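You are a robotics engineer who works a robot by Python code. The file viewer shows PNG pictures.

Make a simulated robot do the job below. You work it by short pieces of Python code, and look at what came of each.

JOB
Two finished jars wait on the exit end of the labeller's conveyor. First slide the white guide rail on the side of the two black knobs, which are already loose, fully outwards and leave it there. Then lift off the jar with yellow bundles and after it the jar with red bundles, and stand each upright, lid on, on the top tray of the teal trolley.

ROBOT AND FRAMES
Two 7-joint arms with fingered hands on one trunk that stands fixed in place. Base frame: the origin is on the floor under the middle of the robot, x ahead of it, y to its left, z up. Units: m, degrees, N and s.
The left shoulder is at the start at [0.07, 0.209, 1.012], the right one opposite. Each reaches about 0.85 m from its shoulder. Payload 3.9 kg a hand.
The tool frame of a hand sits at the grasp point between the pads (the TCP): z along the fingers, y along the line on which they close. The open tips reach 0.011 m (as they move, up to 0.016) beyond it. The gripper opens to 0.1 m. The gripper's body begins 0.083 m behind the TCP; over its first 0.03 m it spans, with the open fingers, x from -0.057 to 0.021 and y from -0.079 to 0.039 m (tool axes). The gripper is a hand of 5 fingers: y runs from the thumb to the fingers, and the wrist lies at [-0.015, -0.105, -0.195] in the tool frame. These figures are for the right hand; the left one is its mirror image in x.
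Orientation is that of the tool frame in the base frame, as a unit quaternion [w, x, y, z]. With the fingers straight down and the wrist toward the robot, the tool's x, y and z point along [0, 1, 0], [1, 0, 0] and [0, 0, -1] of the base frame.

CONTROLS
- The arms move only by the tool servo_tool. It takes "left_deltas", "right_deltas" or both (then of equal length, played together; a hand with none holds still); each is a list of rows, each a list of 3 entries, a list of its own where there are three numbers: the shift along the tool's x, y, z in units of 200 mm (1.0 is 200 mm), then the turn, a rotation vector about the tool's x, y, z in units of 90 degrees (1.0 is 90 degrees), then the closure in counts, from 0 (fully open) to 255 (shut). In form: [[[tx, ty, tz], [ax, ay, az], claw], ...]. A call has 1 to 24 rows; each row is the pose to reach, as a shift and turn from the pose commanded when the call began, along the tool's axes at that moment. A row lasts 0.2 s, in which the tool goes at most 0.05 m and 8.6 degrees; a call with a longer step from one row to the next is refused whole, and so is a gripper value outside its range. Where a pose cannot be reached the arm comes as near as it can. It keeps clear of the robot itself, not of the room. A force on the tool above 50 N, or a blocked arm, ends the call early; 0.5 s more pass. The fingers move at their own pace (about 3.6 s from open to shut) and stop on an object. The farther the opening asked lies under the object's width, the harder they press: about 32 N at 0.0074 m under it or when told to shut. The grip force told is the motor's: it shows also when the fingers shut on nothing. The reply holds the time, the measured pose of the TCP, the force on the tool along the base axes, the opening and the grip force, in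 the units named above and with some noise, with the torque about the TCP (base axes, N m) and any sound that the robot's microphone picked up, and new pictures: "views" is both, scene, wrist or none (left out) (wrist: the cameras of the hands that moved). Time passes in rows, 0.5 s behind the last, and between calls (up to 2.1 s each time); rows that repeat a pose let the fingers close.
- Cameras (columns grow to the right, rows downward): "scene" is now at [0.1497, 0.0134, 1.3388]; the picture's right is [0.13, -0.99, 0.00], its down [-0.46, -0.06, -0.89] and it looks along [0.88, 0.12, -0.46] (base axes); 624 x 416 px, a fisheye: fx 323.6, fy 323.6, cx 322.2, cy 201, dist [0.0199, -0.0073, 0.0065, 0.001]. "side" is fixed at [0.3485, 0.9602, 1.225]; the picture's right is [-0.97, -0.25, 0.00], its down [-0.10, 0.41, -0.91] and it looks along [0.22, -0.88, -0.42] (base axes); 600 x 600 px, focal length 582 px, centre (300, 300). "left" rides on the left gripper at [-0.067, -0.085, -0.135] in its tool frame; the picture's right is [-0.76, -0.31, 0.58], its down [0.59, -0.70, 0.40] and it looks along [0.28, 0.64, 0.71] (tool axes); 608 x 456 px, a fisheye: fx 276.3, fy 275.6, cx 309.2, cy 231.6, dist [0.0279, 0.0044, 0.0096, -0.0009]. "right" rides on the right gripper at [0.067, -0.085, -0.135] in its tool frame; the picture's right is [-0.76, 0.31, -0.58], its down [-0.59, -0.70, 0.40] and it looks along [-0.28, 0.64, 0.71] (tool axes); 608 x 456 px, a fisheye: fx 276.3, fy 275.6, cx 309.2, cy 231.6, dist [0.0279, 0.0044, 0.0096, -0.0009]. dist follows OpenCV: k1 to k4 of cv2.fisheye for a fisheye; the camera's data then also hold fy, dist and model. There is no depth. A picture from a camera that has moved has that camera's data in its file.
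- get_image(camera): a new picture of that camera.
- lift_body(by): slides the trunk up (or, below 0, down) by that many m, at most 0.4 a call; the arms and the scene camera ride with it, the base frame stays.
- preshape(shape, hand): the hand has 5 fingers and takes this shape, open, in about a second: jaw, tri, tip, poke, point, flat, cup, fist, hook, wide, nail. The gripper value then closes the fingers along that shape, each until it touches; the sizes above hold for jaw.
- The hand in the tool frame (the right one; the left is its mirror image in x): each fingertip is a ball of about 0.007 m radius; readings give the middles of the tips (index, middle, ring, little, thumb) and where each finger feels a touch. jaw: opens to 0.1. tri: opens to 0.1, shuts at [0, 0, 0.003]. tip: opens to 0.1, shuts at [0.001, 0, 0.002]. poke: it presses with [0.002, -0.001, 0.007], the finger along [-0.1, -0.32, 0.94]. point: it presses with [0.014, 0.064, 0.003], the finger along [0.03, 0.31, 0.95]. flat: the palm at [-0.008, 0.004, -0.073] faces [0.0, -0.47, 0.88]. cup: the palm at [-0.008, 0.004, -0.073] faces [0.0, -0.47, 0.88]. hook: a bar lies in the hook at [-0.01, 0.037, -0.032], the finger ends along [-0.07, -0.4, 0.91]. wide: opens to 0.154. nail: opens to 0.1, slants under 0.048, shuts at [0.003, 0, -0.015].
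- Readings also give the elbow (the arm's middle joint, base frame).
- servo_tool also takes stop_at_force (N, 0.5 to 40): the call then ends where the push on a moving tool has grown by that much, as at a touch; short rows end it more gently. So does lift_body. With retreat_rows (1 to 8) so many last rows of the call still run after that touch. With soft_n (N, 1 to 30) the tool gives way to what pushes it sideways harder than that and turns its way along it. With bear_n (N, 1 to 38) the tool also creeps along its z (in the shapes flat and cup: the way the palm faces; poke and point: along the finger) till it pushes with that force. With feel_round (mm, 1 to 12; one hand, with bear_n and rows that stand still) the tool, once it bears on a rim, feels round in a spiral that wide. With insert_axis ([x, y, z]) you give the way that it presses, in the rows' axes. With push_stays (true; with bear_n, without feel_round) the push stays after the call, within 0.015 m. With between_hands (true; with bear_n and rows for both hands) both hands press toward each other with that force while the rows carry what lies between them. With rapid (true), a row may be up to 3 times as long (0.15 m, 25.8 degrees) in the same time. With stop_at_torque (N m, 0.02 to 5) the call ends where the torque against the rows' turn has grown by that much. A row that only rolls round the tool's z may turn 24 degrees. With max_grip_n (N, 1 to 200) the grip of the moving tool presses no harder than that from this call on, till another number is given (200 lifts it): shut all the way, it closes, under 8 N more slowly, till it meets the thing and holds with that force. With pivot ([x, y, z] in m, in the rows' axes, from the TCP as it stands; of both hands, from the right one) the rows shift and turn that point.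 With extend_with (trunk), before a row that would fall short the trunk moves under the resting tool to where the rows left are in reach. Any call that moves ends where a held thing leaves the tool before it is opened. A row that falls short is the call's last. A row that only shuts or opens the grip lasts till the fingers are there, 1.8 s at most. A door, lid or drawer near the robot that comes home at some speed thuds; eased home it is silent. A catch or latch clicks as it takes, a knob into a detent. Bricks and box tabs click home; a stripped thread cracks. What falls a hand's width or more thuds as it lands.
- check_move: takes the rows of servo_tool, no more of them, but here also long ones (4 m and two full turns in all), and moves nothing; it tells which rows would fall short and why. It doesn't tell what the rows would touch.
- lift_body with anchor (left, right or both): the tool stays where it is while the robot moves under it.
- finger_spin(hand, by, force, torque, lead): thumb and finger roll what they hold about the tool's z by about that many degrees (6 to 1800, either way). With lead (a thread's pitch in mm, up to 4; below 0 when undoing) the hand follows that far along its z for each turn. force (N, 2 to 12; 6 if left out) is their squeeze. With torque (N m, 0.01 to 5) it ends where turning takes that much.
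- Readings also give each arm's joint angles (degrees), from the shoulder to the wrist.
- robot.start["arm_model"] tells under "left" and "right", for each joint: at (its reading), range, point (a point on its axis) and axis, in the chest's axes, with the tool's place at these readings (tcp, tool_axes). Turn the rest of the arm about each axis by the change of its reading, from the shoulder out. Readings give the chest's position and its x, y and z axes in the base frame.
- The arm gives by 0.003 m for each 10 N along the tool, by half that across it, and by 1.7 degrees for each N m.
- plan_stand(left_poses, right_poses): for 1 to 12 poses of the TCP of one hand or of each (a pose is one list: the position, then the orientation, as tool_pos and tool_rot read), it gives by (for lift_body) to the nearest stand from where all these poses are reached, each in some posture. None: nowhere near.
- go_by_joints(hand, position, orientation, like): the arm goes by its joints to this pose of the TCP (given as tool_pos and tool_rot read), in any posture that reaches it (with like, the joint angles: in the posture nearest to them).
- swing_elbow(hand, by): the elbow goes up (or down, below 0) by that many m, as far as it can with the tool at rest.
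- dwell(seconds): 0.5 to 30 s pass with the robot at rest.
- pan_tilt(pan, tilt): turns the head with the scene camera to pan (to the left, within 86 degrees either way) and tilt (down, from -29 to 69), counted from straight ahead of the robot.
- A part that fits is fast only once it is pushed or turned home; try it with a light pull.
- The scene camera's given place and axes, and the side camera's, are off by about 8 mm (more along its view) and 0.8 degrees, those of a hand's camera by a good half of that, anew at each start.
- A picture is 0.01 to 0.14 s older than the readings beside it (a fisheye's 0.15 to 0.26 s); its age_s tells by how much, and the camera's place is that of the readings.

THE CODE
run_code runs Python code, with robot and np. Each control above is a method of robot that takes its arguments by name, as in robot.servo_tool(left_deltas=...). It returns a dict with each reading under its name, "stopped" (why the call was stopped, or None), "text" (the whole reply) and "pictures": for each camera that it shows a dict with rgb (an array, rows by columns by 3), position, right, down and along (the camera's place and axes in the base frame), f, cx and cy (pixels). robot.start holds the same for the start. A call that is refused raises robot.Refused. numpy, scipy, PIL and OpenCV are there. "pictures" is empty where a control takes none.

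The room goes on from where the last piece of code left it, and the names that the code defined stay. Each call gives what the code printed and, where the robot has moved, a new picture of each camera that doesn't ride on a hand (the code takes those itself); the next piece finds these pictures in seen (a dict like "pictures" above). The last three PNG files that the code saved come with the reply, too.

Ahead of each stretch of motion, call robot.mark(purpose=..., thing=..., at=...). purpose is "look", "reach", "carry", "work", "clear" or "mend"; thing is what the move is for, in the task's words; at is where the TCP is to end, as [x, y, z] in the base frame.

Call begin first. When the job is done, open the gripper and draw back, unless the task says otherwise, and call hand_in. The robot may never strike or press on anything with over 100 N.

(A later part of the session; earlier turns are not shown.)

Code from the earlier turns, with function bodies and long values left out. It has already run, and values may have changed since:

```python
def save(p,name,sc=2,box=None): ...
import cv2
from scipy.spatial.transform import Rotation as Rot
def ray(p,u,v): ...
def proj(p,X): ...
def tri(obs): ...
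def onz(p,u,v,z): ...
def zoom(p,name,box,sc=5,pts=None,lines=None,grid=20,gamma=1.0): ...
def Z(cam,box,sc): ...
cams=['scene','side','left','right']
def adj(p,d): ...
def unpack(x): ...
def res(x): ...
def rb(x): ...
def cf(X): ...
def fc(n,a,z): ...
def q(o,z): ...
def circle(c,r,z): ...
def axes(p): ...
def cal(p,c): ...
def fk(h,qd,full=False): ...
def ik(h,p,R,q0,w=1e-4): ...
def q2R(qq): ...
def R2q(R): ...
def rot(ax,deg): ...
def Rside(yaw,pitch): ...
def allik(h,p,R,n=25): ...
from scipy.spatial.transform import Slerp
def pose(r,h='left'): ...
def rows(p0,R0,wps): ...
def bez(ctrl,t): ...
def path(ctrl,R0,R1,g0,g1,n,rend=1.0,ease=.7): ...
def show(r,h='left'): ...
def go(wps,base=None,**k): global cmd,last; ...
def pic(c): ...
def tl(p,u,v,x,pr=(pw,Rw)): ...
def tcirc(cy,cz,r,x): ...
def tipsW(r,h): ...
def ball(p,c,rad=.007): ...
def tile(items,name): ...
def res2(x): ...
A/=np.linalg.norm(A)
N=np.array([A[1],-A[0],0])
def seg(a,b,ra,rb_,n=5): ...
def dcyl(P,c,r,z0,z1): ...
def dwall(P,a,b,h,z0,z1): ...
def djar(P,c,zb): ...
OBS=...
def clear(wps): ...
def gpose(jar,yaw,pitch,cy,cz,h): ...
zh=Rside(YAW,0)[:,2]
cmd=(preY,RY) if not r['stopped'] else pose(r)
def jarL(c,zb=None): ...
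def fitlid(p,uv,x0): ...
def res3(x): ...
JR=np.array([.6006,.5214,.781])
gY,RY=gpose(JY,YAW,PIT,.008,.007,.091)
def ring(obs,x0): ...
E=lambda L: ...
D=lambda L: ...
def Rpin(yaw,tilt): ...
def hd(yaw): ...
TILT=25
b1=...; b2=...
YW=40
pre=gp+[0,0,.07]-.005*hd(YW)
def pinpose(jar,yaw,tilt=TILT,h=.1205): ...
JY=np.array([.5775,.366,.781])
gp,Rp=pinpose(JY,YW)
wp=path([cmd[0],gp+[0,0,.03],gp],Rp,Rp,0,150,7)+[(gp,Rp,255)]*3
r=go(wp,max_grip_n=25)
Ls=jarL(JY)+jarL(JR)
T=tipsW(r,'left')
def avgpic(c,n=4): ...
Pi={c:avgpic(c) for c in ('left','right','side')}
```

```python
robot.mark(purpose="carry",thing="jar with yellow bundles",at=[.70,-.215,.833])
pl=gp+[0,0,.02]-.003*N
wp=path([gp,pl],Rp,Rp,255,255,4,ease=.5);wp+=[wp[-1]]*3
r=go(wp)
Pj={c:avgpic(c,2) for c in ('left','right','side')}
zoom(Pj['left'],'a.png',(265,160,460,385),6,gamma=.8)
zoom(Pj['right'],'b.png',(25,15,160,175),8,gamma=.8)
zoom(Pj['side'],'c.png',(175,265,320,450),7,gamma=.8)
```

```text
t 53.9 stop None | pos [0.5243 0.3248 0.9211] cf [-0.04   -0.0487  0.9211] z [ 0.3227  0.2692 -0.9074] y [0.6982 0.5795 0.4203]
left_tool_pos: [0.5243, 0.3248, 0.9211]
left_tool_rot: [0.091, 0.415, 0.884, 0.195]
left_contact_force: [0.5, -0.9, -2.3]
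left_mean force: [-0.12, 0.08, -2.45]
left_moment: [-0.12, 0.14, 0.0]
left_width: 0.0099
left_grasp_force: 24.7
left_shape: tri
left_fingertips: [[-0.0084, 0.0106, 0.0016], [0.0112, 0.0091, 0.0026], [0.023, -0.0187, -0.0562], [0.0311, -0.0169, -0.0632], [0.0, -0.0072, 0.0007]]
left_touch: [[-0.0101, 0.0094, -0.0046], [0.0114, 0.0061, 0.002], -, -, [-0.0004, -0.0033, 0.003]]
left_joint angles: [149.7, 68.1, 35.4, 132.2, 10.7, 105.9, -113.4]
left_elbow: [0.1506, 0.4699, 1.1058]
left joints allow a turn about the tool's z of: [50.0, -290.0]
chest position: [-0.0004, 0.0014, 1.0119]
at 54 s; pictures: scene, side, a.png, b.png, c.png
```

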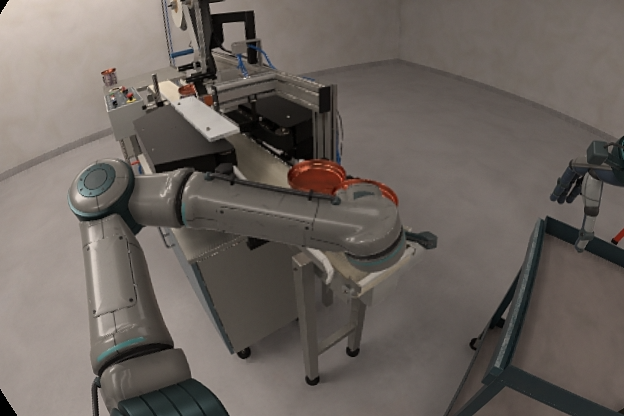

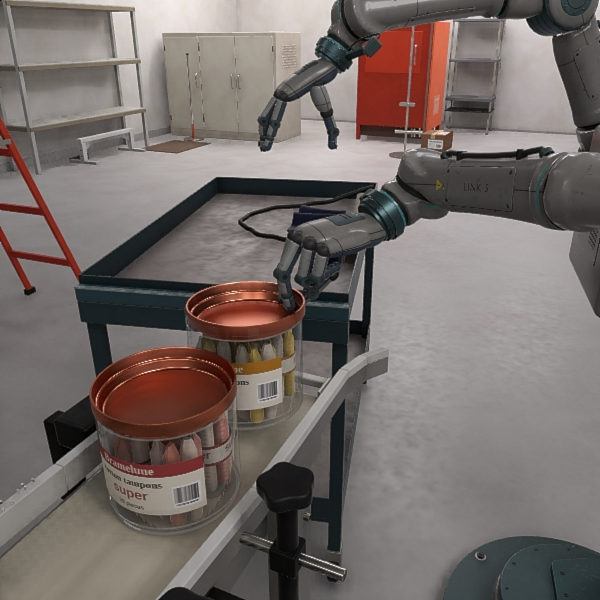

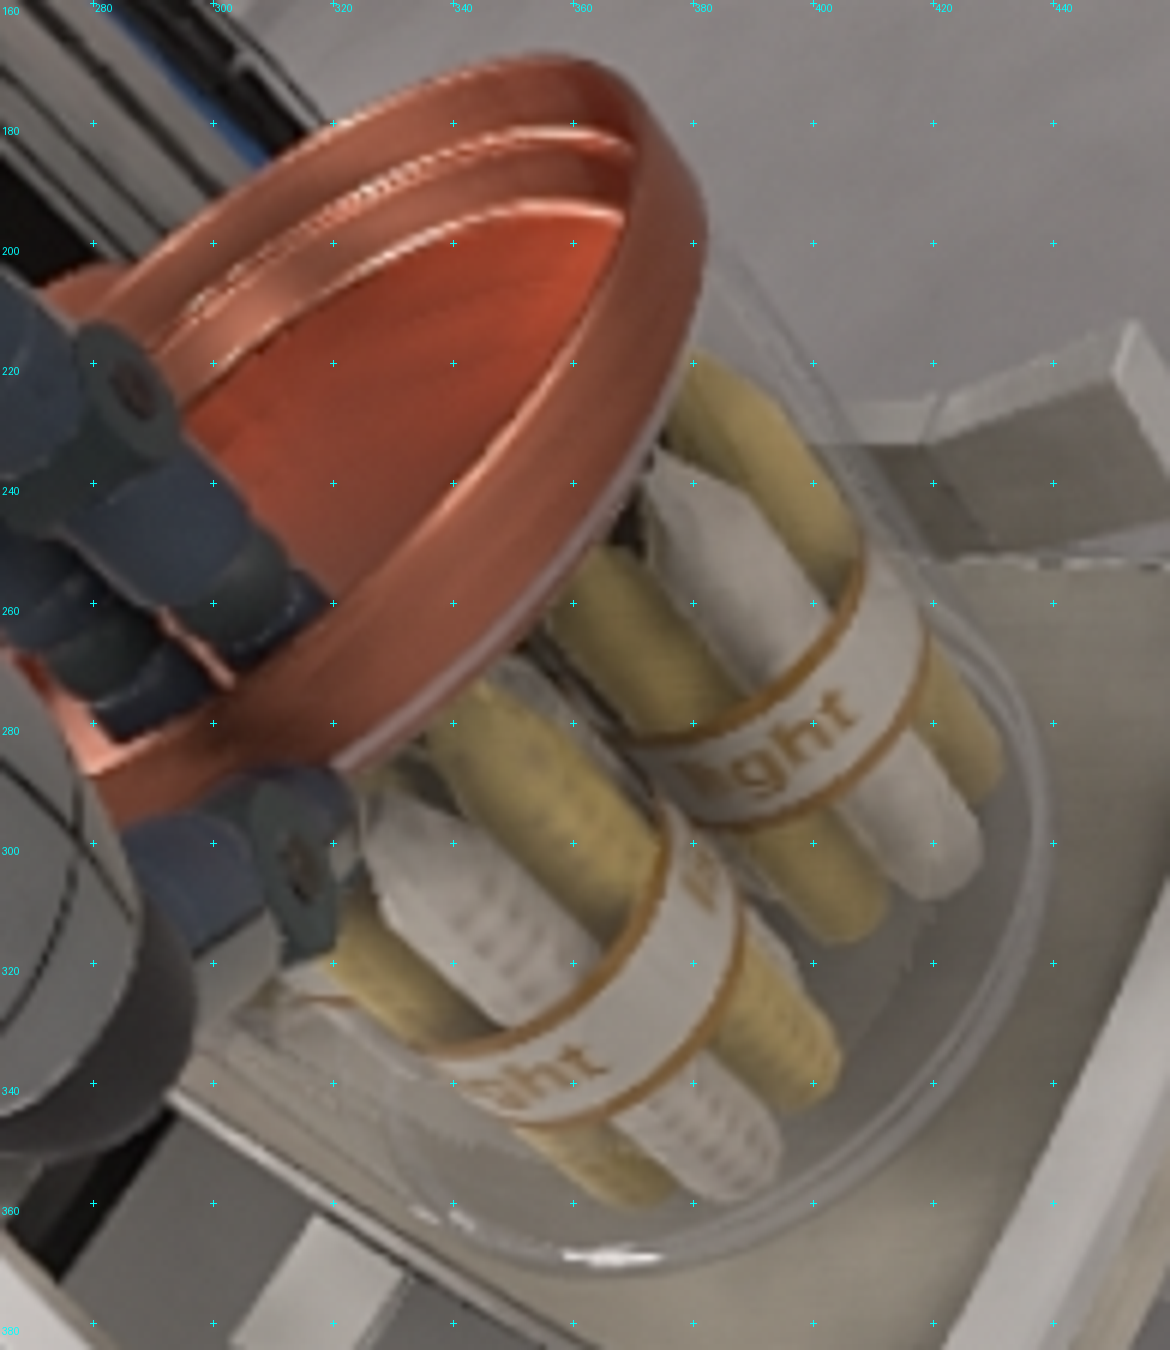

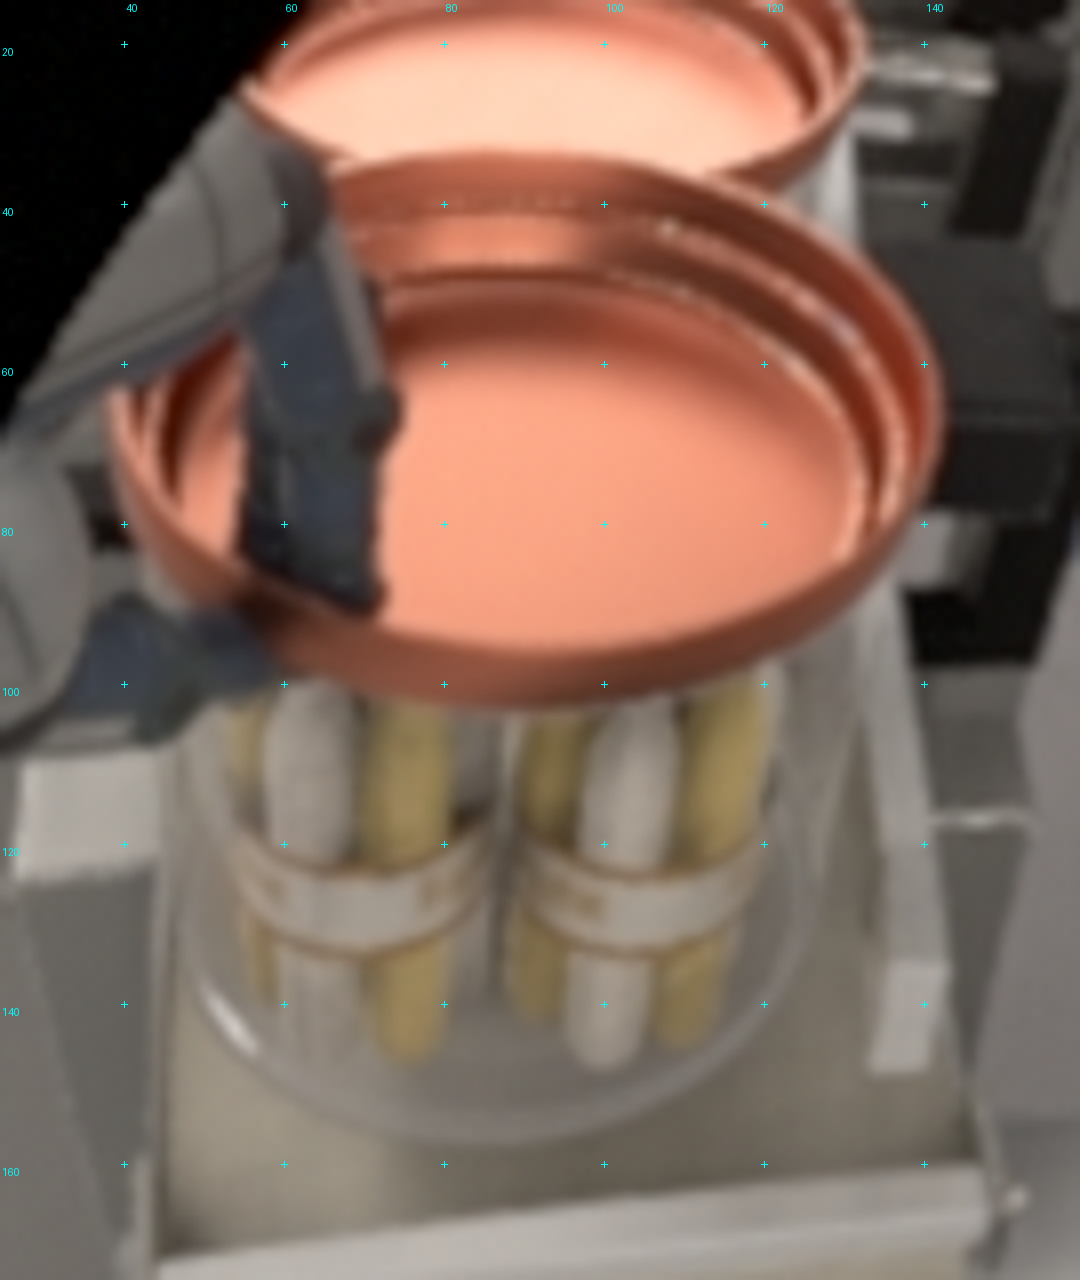

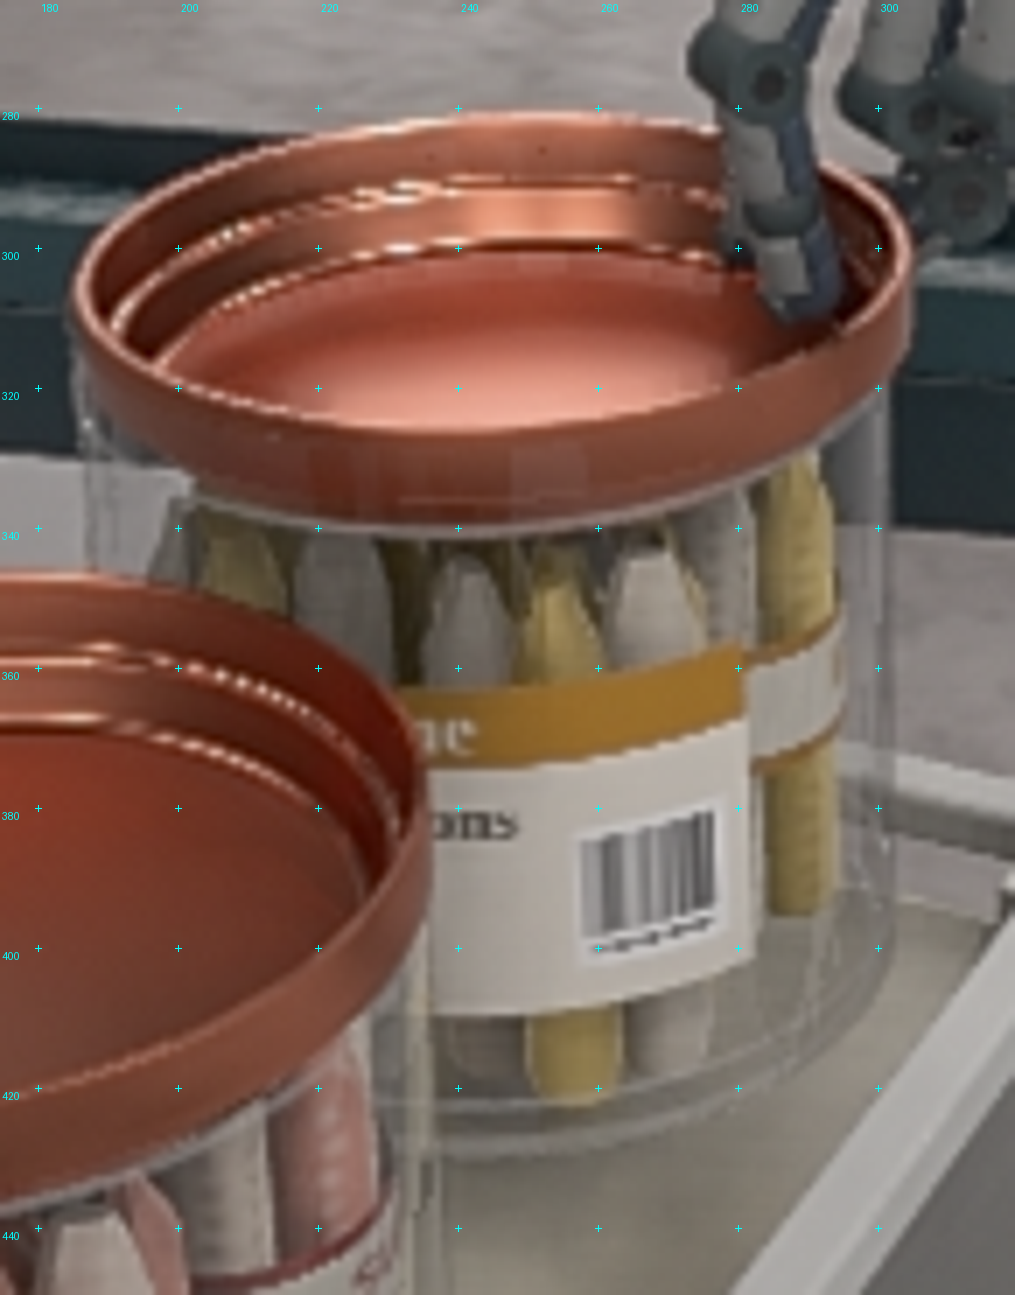

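```python
last=r=robot.dwell(seconds=1.5);show(r)
Pk={c:avgpic(c,2) for c in ('left','right','side')}
zoom(Pk['left'],'a.png',(265,160,460,385),6,gamma=.8)
zoom(Pk['side'],'c.png',(175,265,320,450),7,gamma=.8)
g=lambda p:cv2.cvtColor(p['rgb'].astype('uint8'),cv2.COLOR_RGB2GRAY)
def track(p0,p1,uv):
    uv=np.float32(uv).reshape(-1,1,2);o,st,_=cv2.calcOpticalFlowPyrLK(g(p0),g(p1),uv,None,winSize=(15,15),maxLevel=2);return (o-uv).reshape(-1,2)
print(track(Pj['left'],Pk['left'],[(392,283),(355,340),(367,368),(365,195),(322,287)]))
ZT=.712
TY=np.array([.755,-.245,ZT]);TR=np.array([.62,-.14,ZT])
tp,Rt=pinpose(TY,-28)
pR,RR=pose(last,'right');pR2=np.array([.44,-.50,1.10]);RR2=Rpin(-25,15)
wpL=path([pl,pl+[0,0,.17]-.015*N,pl+[0,0,.10]-.2*A,tp+[-.04,.10,.17],tp+[0,0,.12],tp+[0,0,.022]],Rp,Rt,255,255,24,ease=.6)
wpR=path([pR,[.56,-.28,1.12],pR2],RR,RR2,0,0,15,ease=.5);wpR+=[wpR[-1]]*9
for w in (wpL,wpR):print(np.round([np.linalg.norm(w[i+1][0]-w[i][0]) for i in range(23)],3))
def jarpts(p,R,gp_,Rp_,Jc):
    P=np.r_[circle(Jc,.069,Jc[2]),circle(Jc,.069,Jc[2]+.04),circle(Jc,.069,Jc[2]+.08),circle(Jc,.07,Jc[2]+.134)];return (P-gp_)@Rp_@R.T+p
for i,(p,R,_) in enumerate(wpL):
    P=jarpts(p,R,gp,Rp,JY-.003*N);print(i,p,{k:round(float(f(P).min()),3) for k,f in OBS.items() if k!='Y' and f(P).min()<.06})
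print(robot.check_move(left_deltas=rows(*cmd,wpL),right_deltas=rows(pR,RR,wpR))['text'])
```

```text
t 55.4 stop None | pos [0.5239 0.3244 0.9211] cf [-0.0404 -0.0491  0.9211] z [ 0.3227  0.2692 -0.9074] y [0.6982 0.5795 0.4203]
left_tool_pos: [0.5239, 0.3244, 0.9211]
left_tool_rot: [0.091, 0.415, 0.884, 0.195]
left_contact_force: [0.0, -0.2, -2.4]
left_mean force: [-0.21, 0.17, -2.72]
left_moment: [-0.13, 0.08, 0.02]
left_width: 0.0098
left_grasp_force: 24.9
left_shape: tri
left_fingertips: [[-0.0084, 0.0106, 0.0016], [0.0093, 0.01, 0.0026], [0.023, -0.0187, -0.0562], [0.0311, -0.0169, -0.0632], [-0.0008, -0.0076, 0.0013]]
left_touch: [[-0.0092, 0.0077, -0.0059], [0.0095, 0.0062, 0.0017], -, -, [-0.0002, -0.0015, 0.0018]]
left_joint angles: [149.7, 68.1, 35.4, 132.3, 10.7, 106.0, -113.4]
left_elbow: [0.1506, 0.4699, 1.1058]
chest position: [-0.0004, 0.0014, 1.0119]
[[-6.3379 -2.5328]
 [ 2.2189 -1.2814]
 [-2.9425 -0.157 ]
 [-7.6692  1.5353]
 [ 0.6726 -1.0221]]
[0.018 0.019 0.02  0.022 0.026 0.03  0.036 0.041 0.045 0.048 0.049 0.048
 0.046 0.042 0.038 0.033 0.027 0.023 0.019 0.016 0.014 0.012 0.009]
[0.029 0.035 0.039 0.041 0.043 0.044 0.044 0.043 0.041 0.038 0.035 0.031
 0.026 0.02  0.    0.    0.    0.    0.    0.    0.    0.    0.   ]
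0 [0.5218 0.3237 0.9373] {'R': 0.02, 'near': 0.045, 'far': 0.002, 'belt': 0.017}
1 [0.52   0.3208 0.9552] {'R': 0.024, 'near': 0.045, 'far': 0.002, 'belt': 0.035}
2 [0.5181 0.3143 0.9733] {'R': 0.033, 'near': 0.046, 'far': 0.001, 'belt': 0.053}
3 [0.5166 0.3029 0.99  ] {'R': 0.046, 'near': 0.05, 'far': 0.009}
4 [0.5162 0.2859 1.0041] {'far': 0.023}
5 [0.5175 0.2627 1.0148] {'far': 0.033}
6 [0.5213 0.2333 1.0217] {'far': 0.04}
7 [0.528  0.1984 1.0248] {'far': 0.043}
8 [0.5378 0.1587 1.0245] {'far': 0.052}
9 [0.5508 0.1157 1.0212] {}
10 [0.5664 0.0707 1.0153] {}
11 [0.5839 0.0256 1.0074] {}
12 [ 0.6024 -0.0181  0.9978] {}
13 [ 0.6209 -0.0589  0.9868] {}
14 [ 0.6384 -0.0956  0.9746] {}
15 [ 0.654  -0.1273  0.9615] {}
16 [ 0.6672 -0.1536  0.9475] {}
17 [ 0.6776 -0.1743  0.933 ] {}
18 [ 0.6854 -0.1898  0.9181] {}
19 [ 0.6907 -0.2006  0.9033] {}
20 [ 0.6939 -0.2075  0.889 ] {}
21 [ 0.6956 -0.2113  0.8757] {}
22 [ 0.6964 -0.2129  0.864 ] {}
23 [ 0.6965 -0.2133  0.8545] {}
every row is in reach
left fingertips at the last pose, as now bent (base frame): [[0.701, -0.225, 0.857], [0.71, -0.21, 0.856], [0.671, -0.174, 0.897], [0.674, -0.165, 0.904], [0.691, -0.211, 0.851]]
right fingertips at the last pose, as now bent (base frame): [[0.491, -0.518, 1.115], [0.486, -0.534, 1.112], [0.478, -0.549, 1.116], [0.464, -0.559, 1.135], [0.39, -0.478, 1.083]]
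at 55 s; pictures: scene, side, a.png, c.png
```

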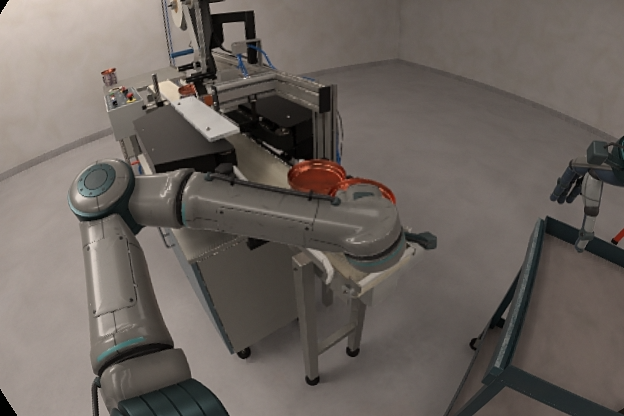

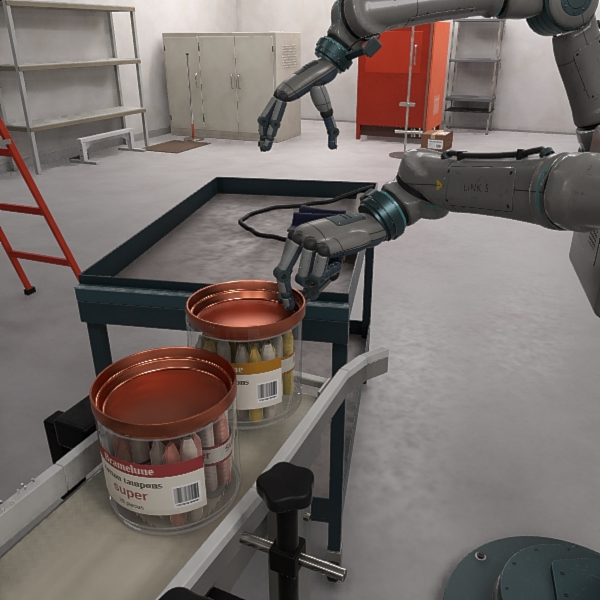

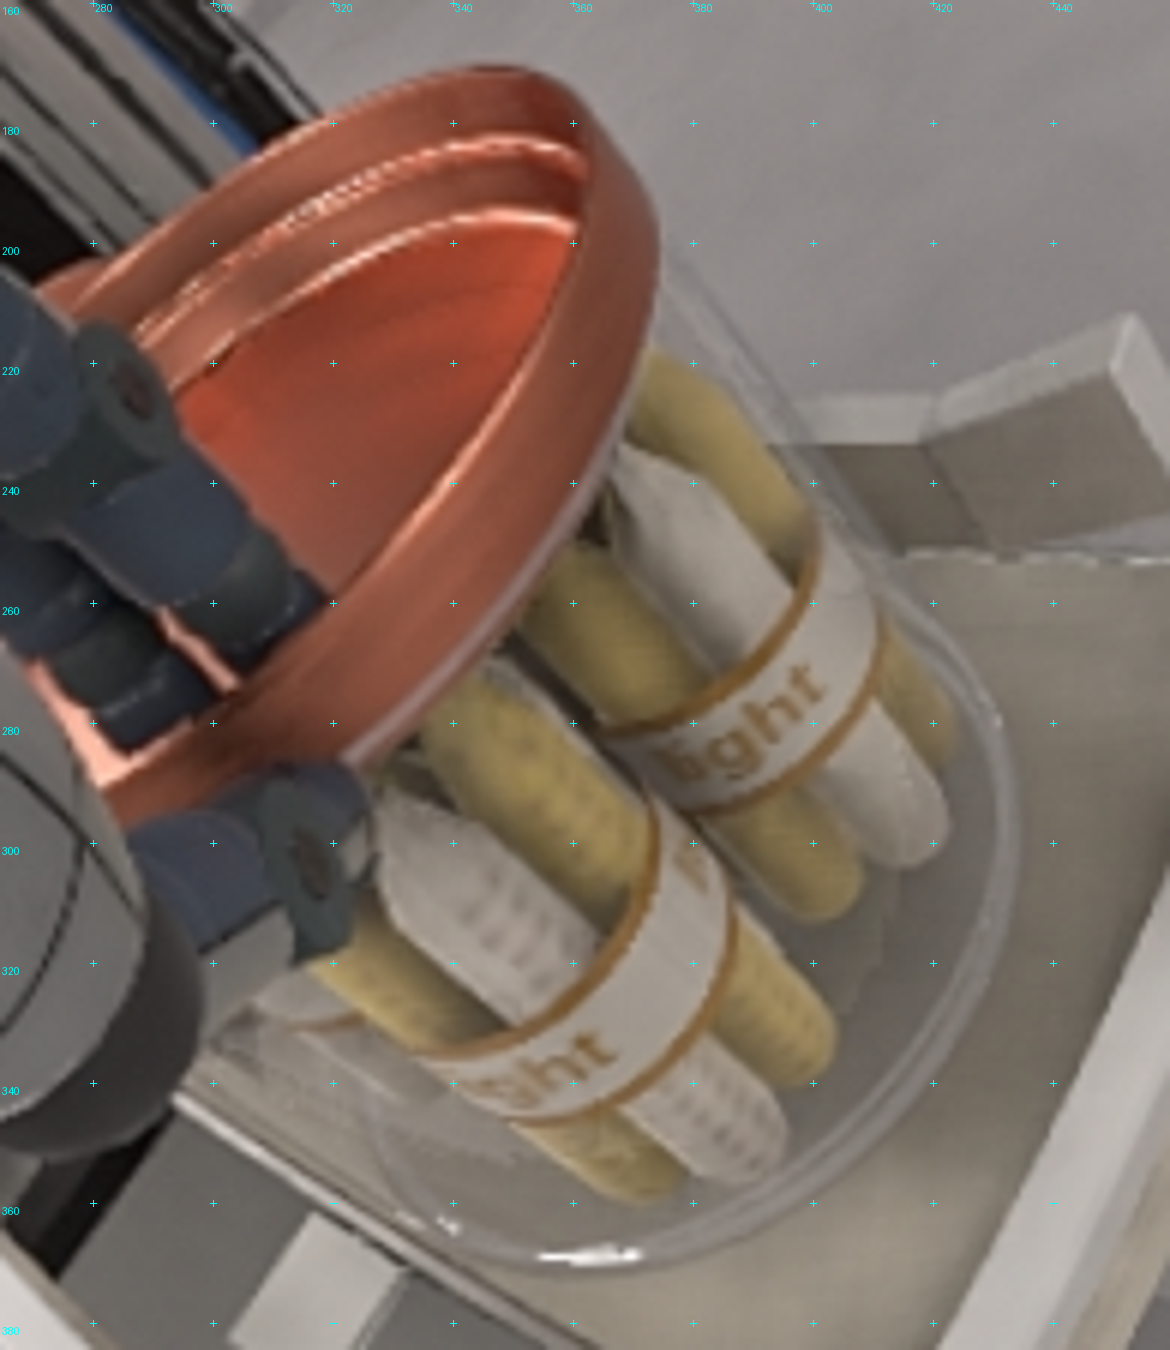

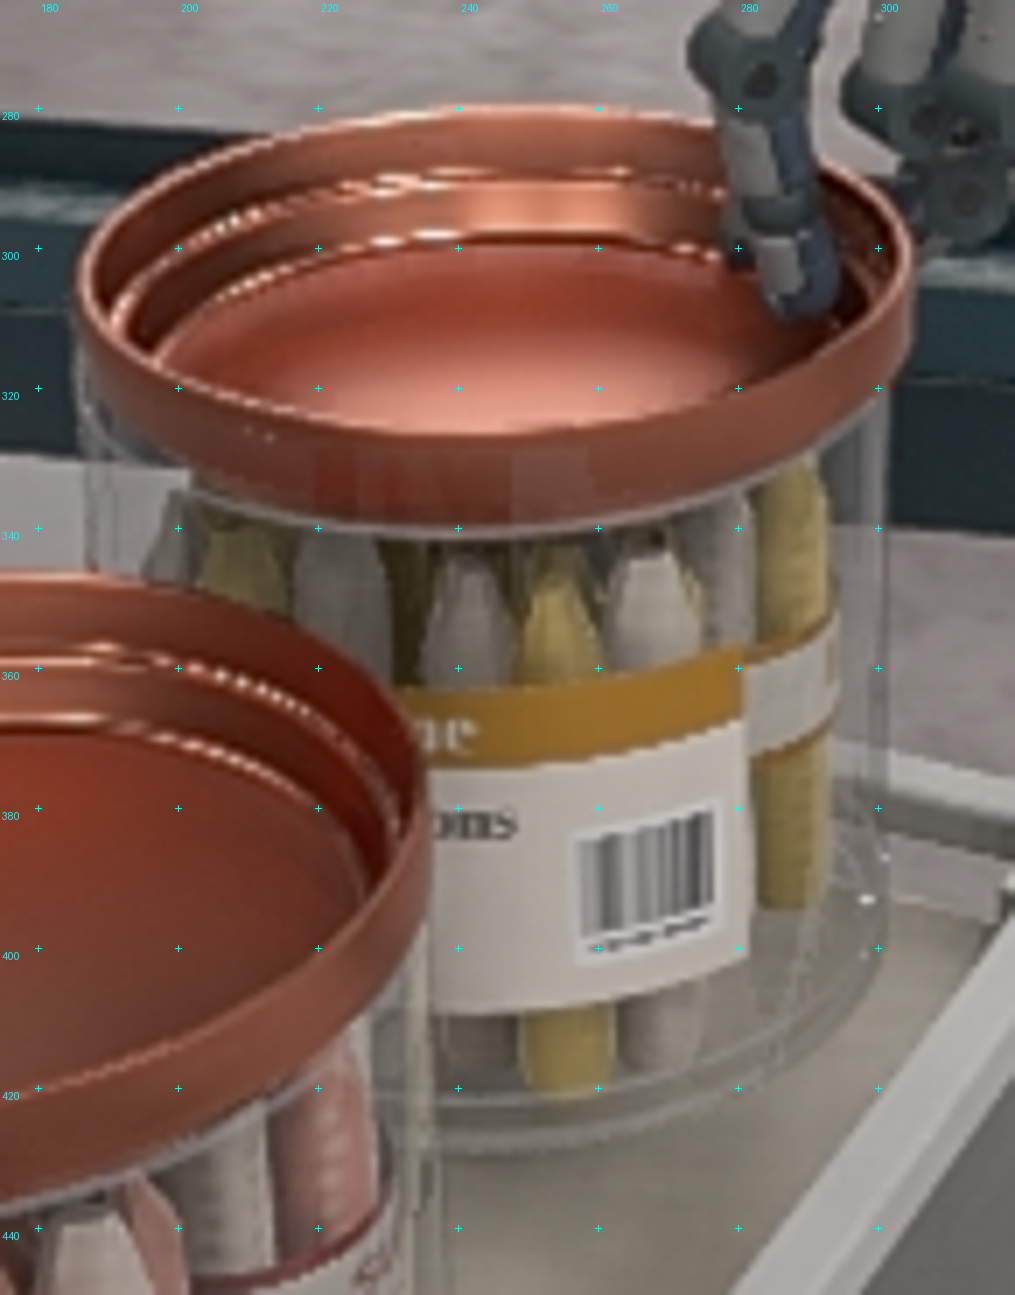

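```python
def carry(ctrl,R0,R1,g,n,r0=.15,r1=.9,ease=.6):
    sl=Slerp([0,1],Rot.from_matrix([R0,R1]));out=[]
    for i in range(1,n+1):
        u=i/n;t=(1-ease)*u+ease*(3*u*u-2*u**3);k=np.clip((u-r0)/(r1-r0),0,1);k=.4*k+.6*(3*k*k-2*k**3)
        out.append((bez(ctrl,t),sl(k).as_matrix(),g))
    return out
wpL=carry([pl,pl+[0,0,.16]-.045*N,pl+[0,0,.10]-.2*A-.01*N,tp+[-.04,.10,.15],tp+[0,0,.11],tp+[0,0,.022]],Rp,Rt,255,24,ease=.5)
print(np.round([np.linalg.norm(wpL[i+1][0]-wpL[i][0]) for i in range(23)],3))
for i,(p,R,_) in enumerate(wpL):
    P=jarpts(p,R,gp,Rp,JY-.003*N);d={k:round(float(f(P).min()),3) for k,f in OBS.items() if k!='Y' and f(P).min()<.04}
    if d:print(i,d)
robot.mark(purpose="carry",thing="jar with yellow bundles",at=[float(v) for v in tp])
r=go(wpL,right_deltas=rows(pR,RR,wpR))
Pl={c:avgpic(c,2) for c in cams};Ls=jarL(TY+[0,0,.022])
zoom(Pl['left'],'a.png',(200,130,520,420),4,gamma=.8,lines=Ls)
zoom(Pl['right'],'b.png',(0,0,608,456),2.3,gamma=.8,lines=Ls,grid=0)
zoom(Pl['side'],'c.png',(220,150,380,300),7,gamma=.8,lines=Ls)
```

```text
[0.019 0.019 0.02  0.022 0.026 0.03  0.036 0.041 0.045 0.047 0.048 0.048
 0.046 0.042 0.038 0.032 0.027 0.023 0.019 0.016 0.013 0.012 0.01 ]
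0 {'R': 0.019, 'far': 0.007, 'belt': 0.019}
1 {'R': 0.024, 'near': 0.035, 'far': 0.011, 'belt': 0.037}
2 {'R': 0.032, 'near': 0.032, 'far': 0.015}
3 {'near': 0.034, 'far': 0.018}
4 {'far': 0.024}
5 {'far': 0.03}
6 {'far': 0.035}
7 {'far': 0.037}
t 60.7 stop None | pos [ 0.696  -0.2134  0.8537] cf [ 0.2253 -0.5474  0.8537] z [ 0.3701 -0.1948 -0.9083] y [ 0.8019 -0.4267  0.4183]
left_tool_pos: [0.696, -0.2134, 0.8537]
left_tool_rot: [0.183, 0.837, 0.503, 0.111]
left_contact_force: [-0.1, -0.4, -2.2]
left_moment: [0.08, 0.15, -0.05]
left_width: 0.0095
left_grasp_force: 25.4
left_shape: tri
left_fingertips: [[-0.0076, 0.0093, 0.0017], [0.0093, 0.01, 0.0026], [0.023, -0.0187, -0.0562], [0.0311, -0.0169, -0.0632], [0.0, -0.0079, 0.0003]]
left_touch: [[-0.0085, 0.008, -0.0063], [0.01, 0.0062, 0.002], -, -, [-0.0001, -0.0029, 0.0029]]
left_joint angles: [95.4, -4.5, 76.6, 57.2, 38.5, 42.2, -127.8]
left_elbow: [0.3566, 0.1553, 1.0294]
left joints allow a turn about the tool's z of: [20.0, -50.0]
right joints allow a turn about the tool's z of: [60.0, -120.0]
chest position: [-0.0003, 0.0012, 1.0121]
at 61 s; pictures: scene, side, a.png, b.png, c.png
```

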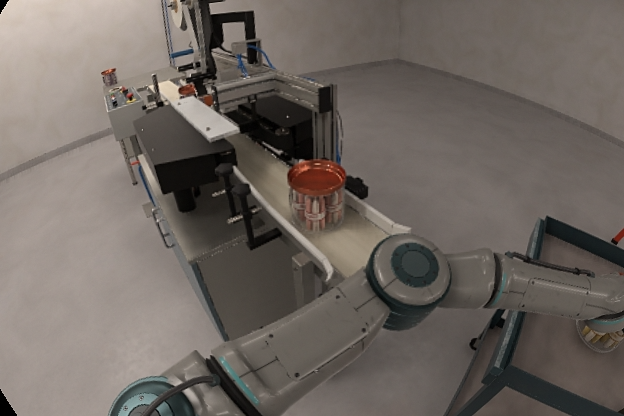

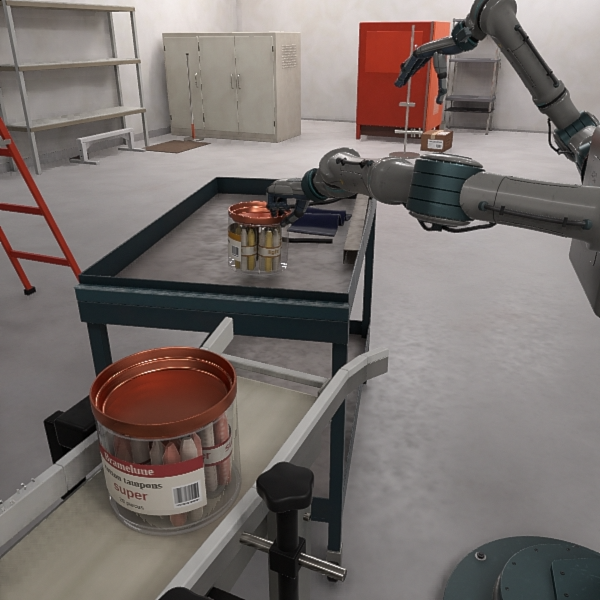

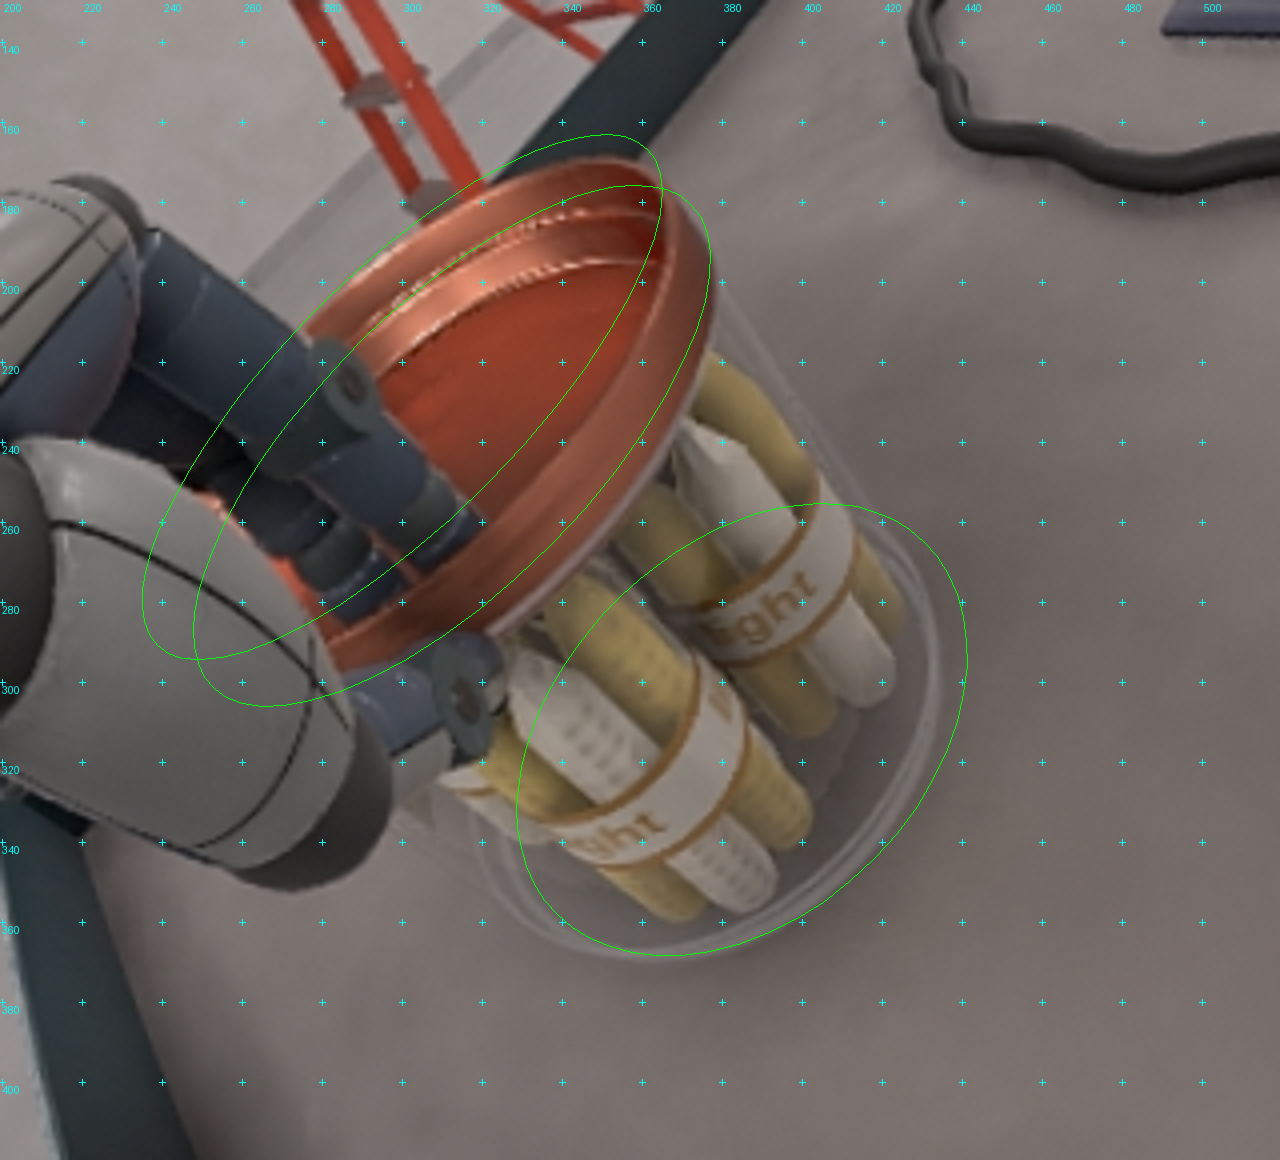

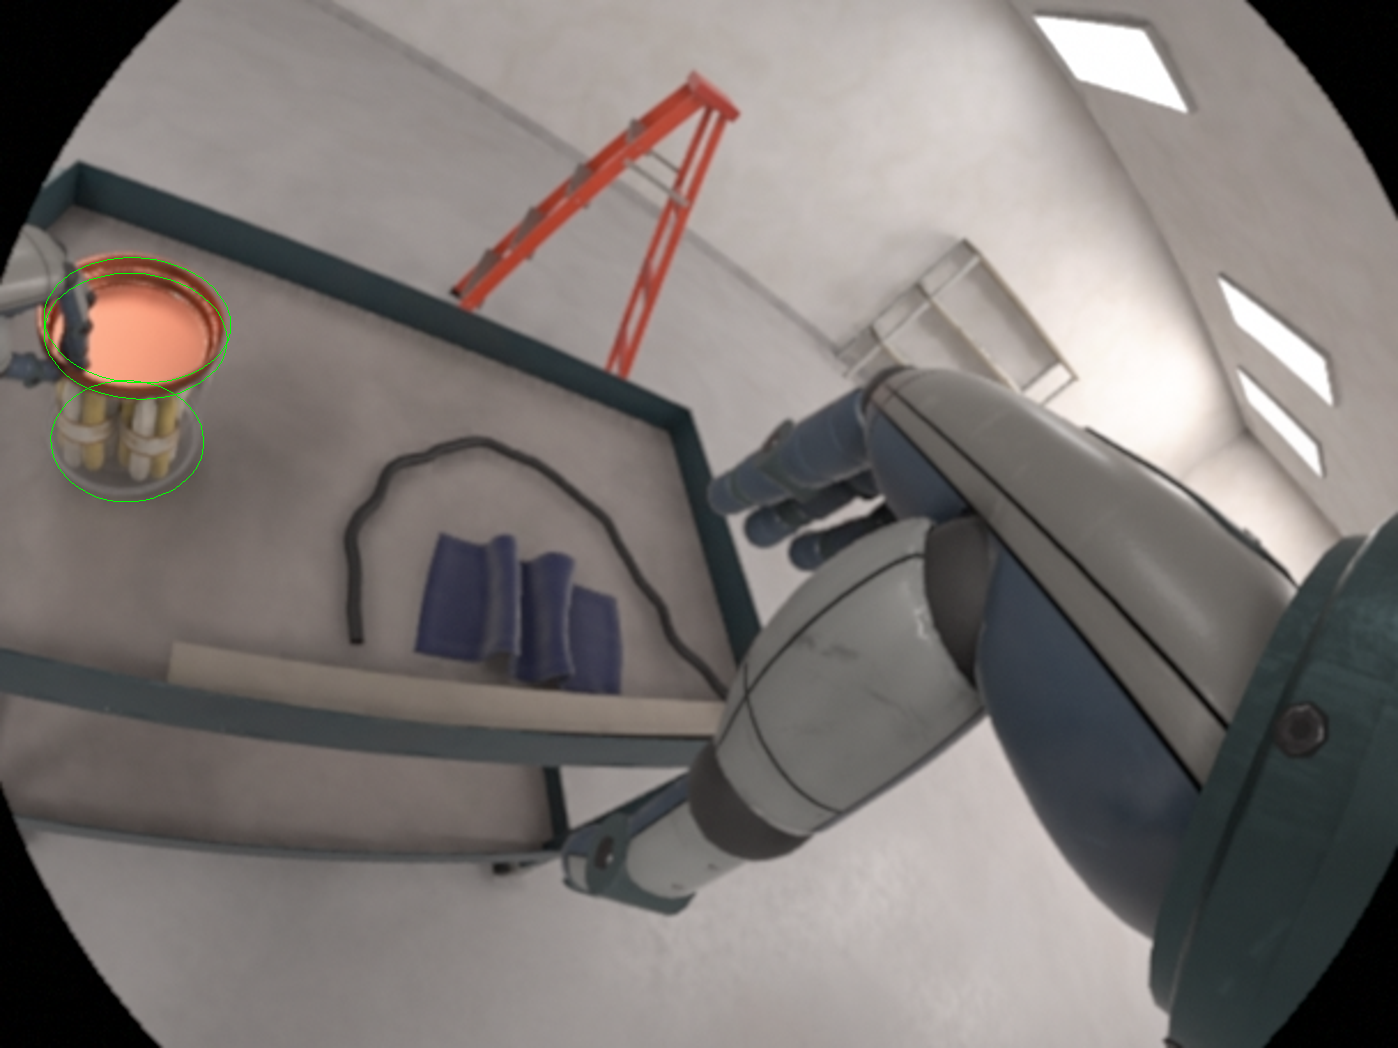

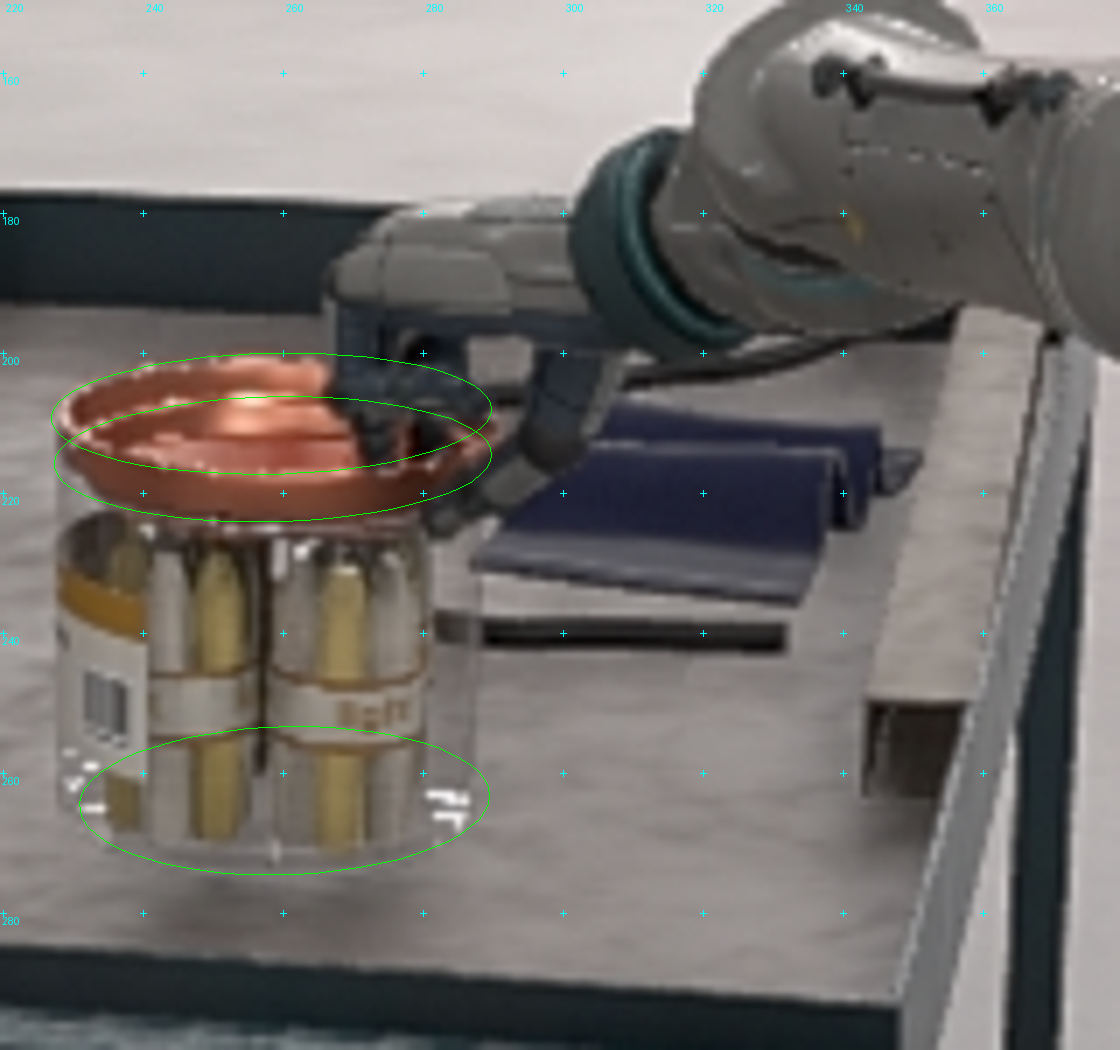

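```python
p1=cmd[0].copy()
wp=[(p1-[0,0,.003*i],Rt,255) for i in range(1,14)]
r=go(wp,stop_at_force=3.5)
Pl={c:avgpic(c,2) for c in ('left','right','side')};Ls=jarL(TY)
zoom(Pl['left'],'a.png',(200,130,520,420),4,gamma=.8,lines=Ls)
zoom(Pl['right'],'b.png',(0,95,130,240),8,gamma=.8,lines=Ls)
zoom(Pl['side'],'c.png',(210,180,330,300),8,gamma=.8,lines=Ls)
```

```text
t 62.9 stop stopped in row 9 (left hand): the force on the tool changed by as much as was asked; the commanded pose now lies on the row's line, as far along as the tool got | pos [ 0.6959 -0.213   0.8362] cf [ 0.2251 -0.547   0.8362] z [ 0.3703 -0.1986 -0.9074] y [ 0.8023 -0.424   0.4202]
left_tool_pos: [0.6959, -0.213, 0.8362]
left_tool_rot: [0.185, 0.837, 0.504, 0.11]
left_contact_force: [-0.2, -0.8, -1.5]
left_moment: [0.09, 0.15, 0.0]
left_width: 0.0102
left_grasp_force: 25.4
left_shape: tri
left_fingertips: [[-0.0071, 0.0097, 0.0018], [0.0097, 0.0088, 0.0024], [0.023, -0.0187, -0.0562], [0.0311, -0.0169, -0.0632], [0.0, -0.0079, 0.0003]]
left_touch: [[-0.0067, 0.0067, -0.005], [0.0083, 0.0055, 0.0007], -, -, [0.0011, -0.0026, 0.0032]]
left_joint angles: [93.7, -4.7, 75.6, 56.7, 36.4, 40.6, -125.0]
left_elbow: [0.359, 0.1564, 1.0226]
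left joints allow a turn about the tool's z of: [20.0, -40.0]
chest position: [-0.0007, 0.0012, 1.012]
stopped in row 9 (left hand): the force on the tool changed by as much as was asked; the commanded pose now lies on the row's line, as far along as the tool got
at 63 s; pictures: scene, side, a.png, b.png, c.png
```

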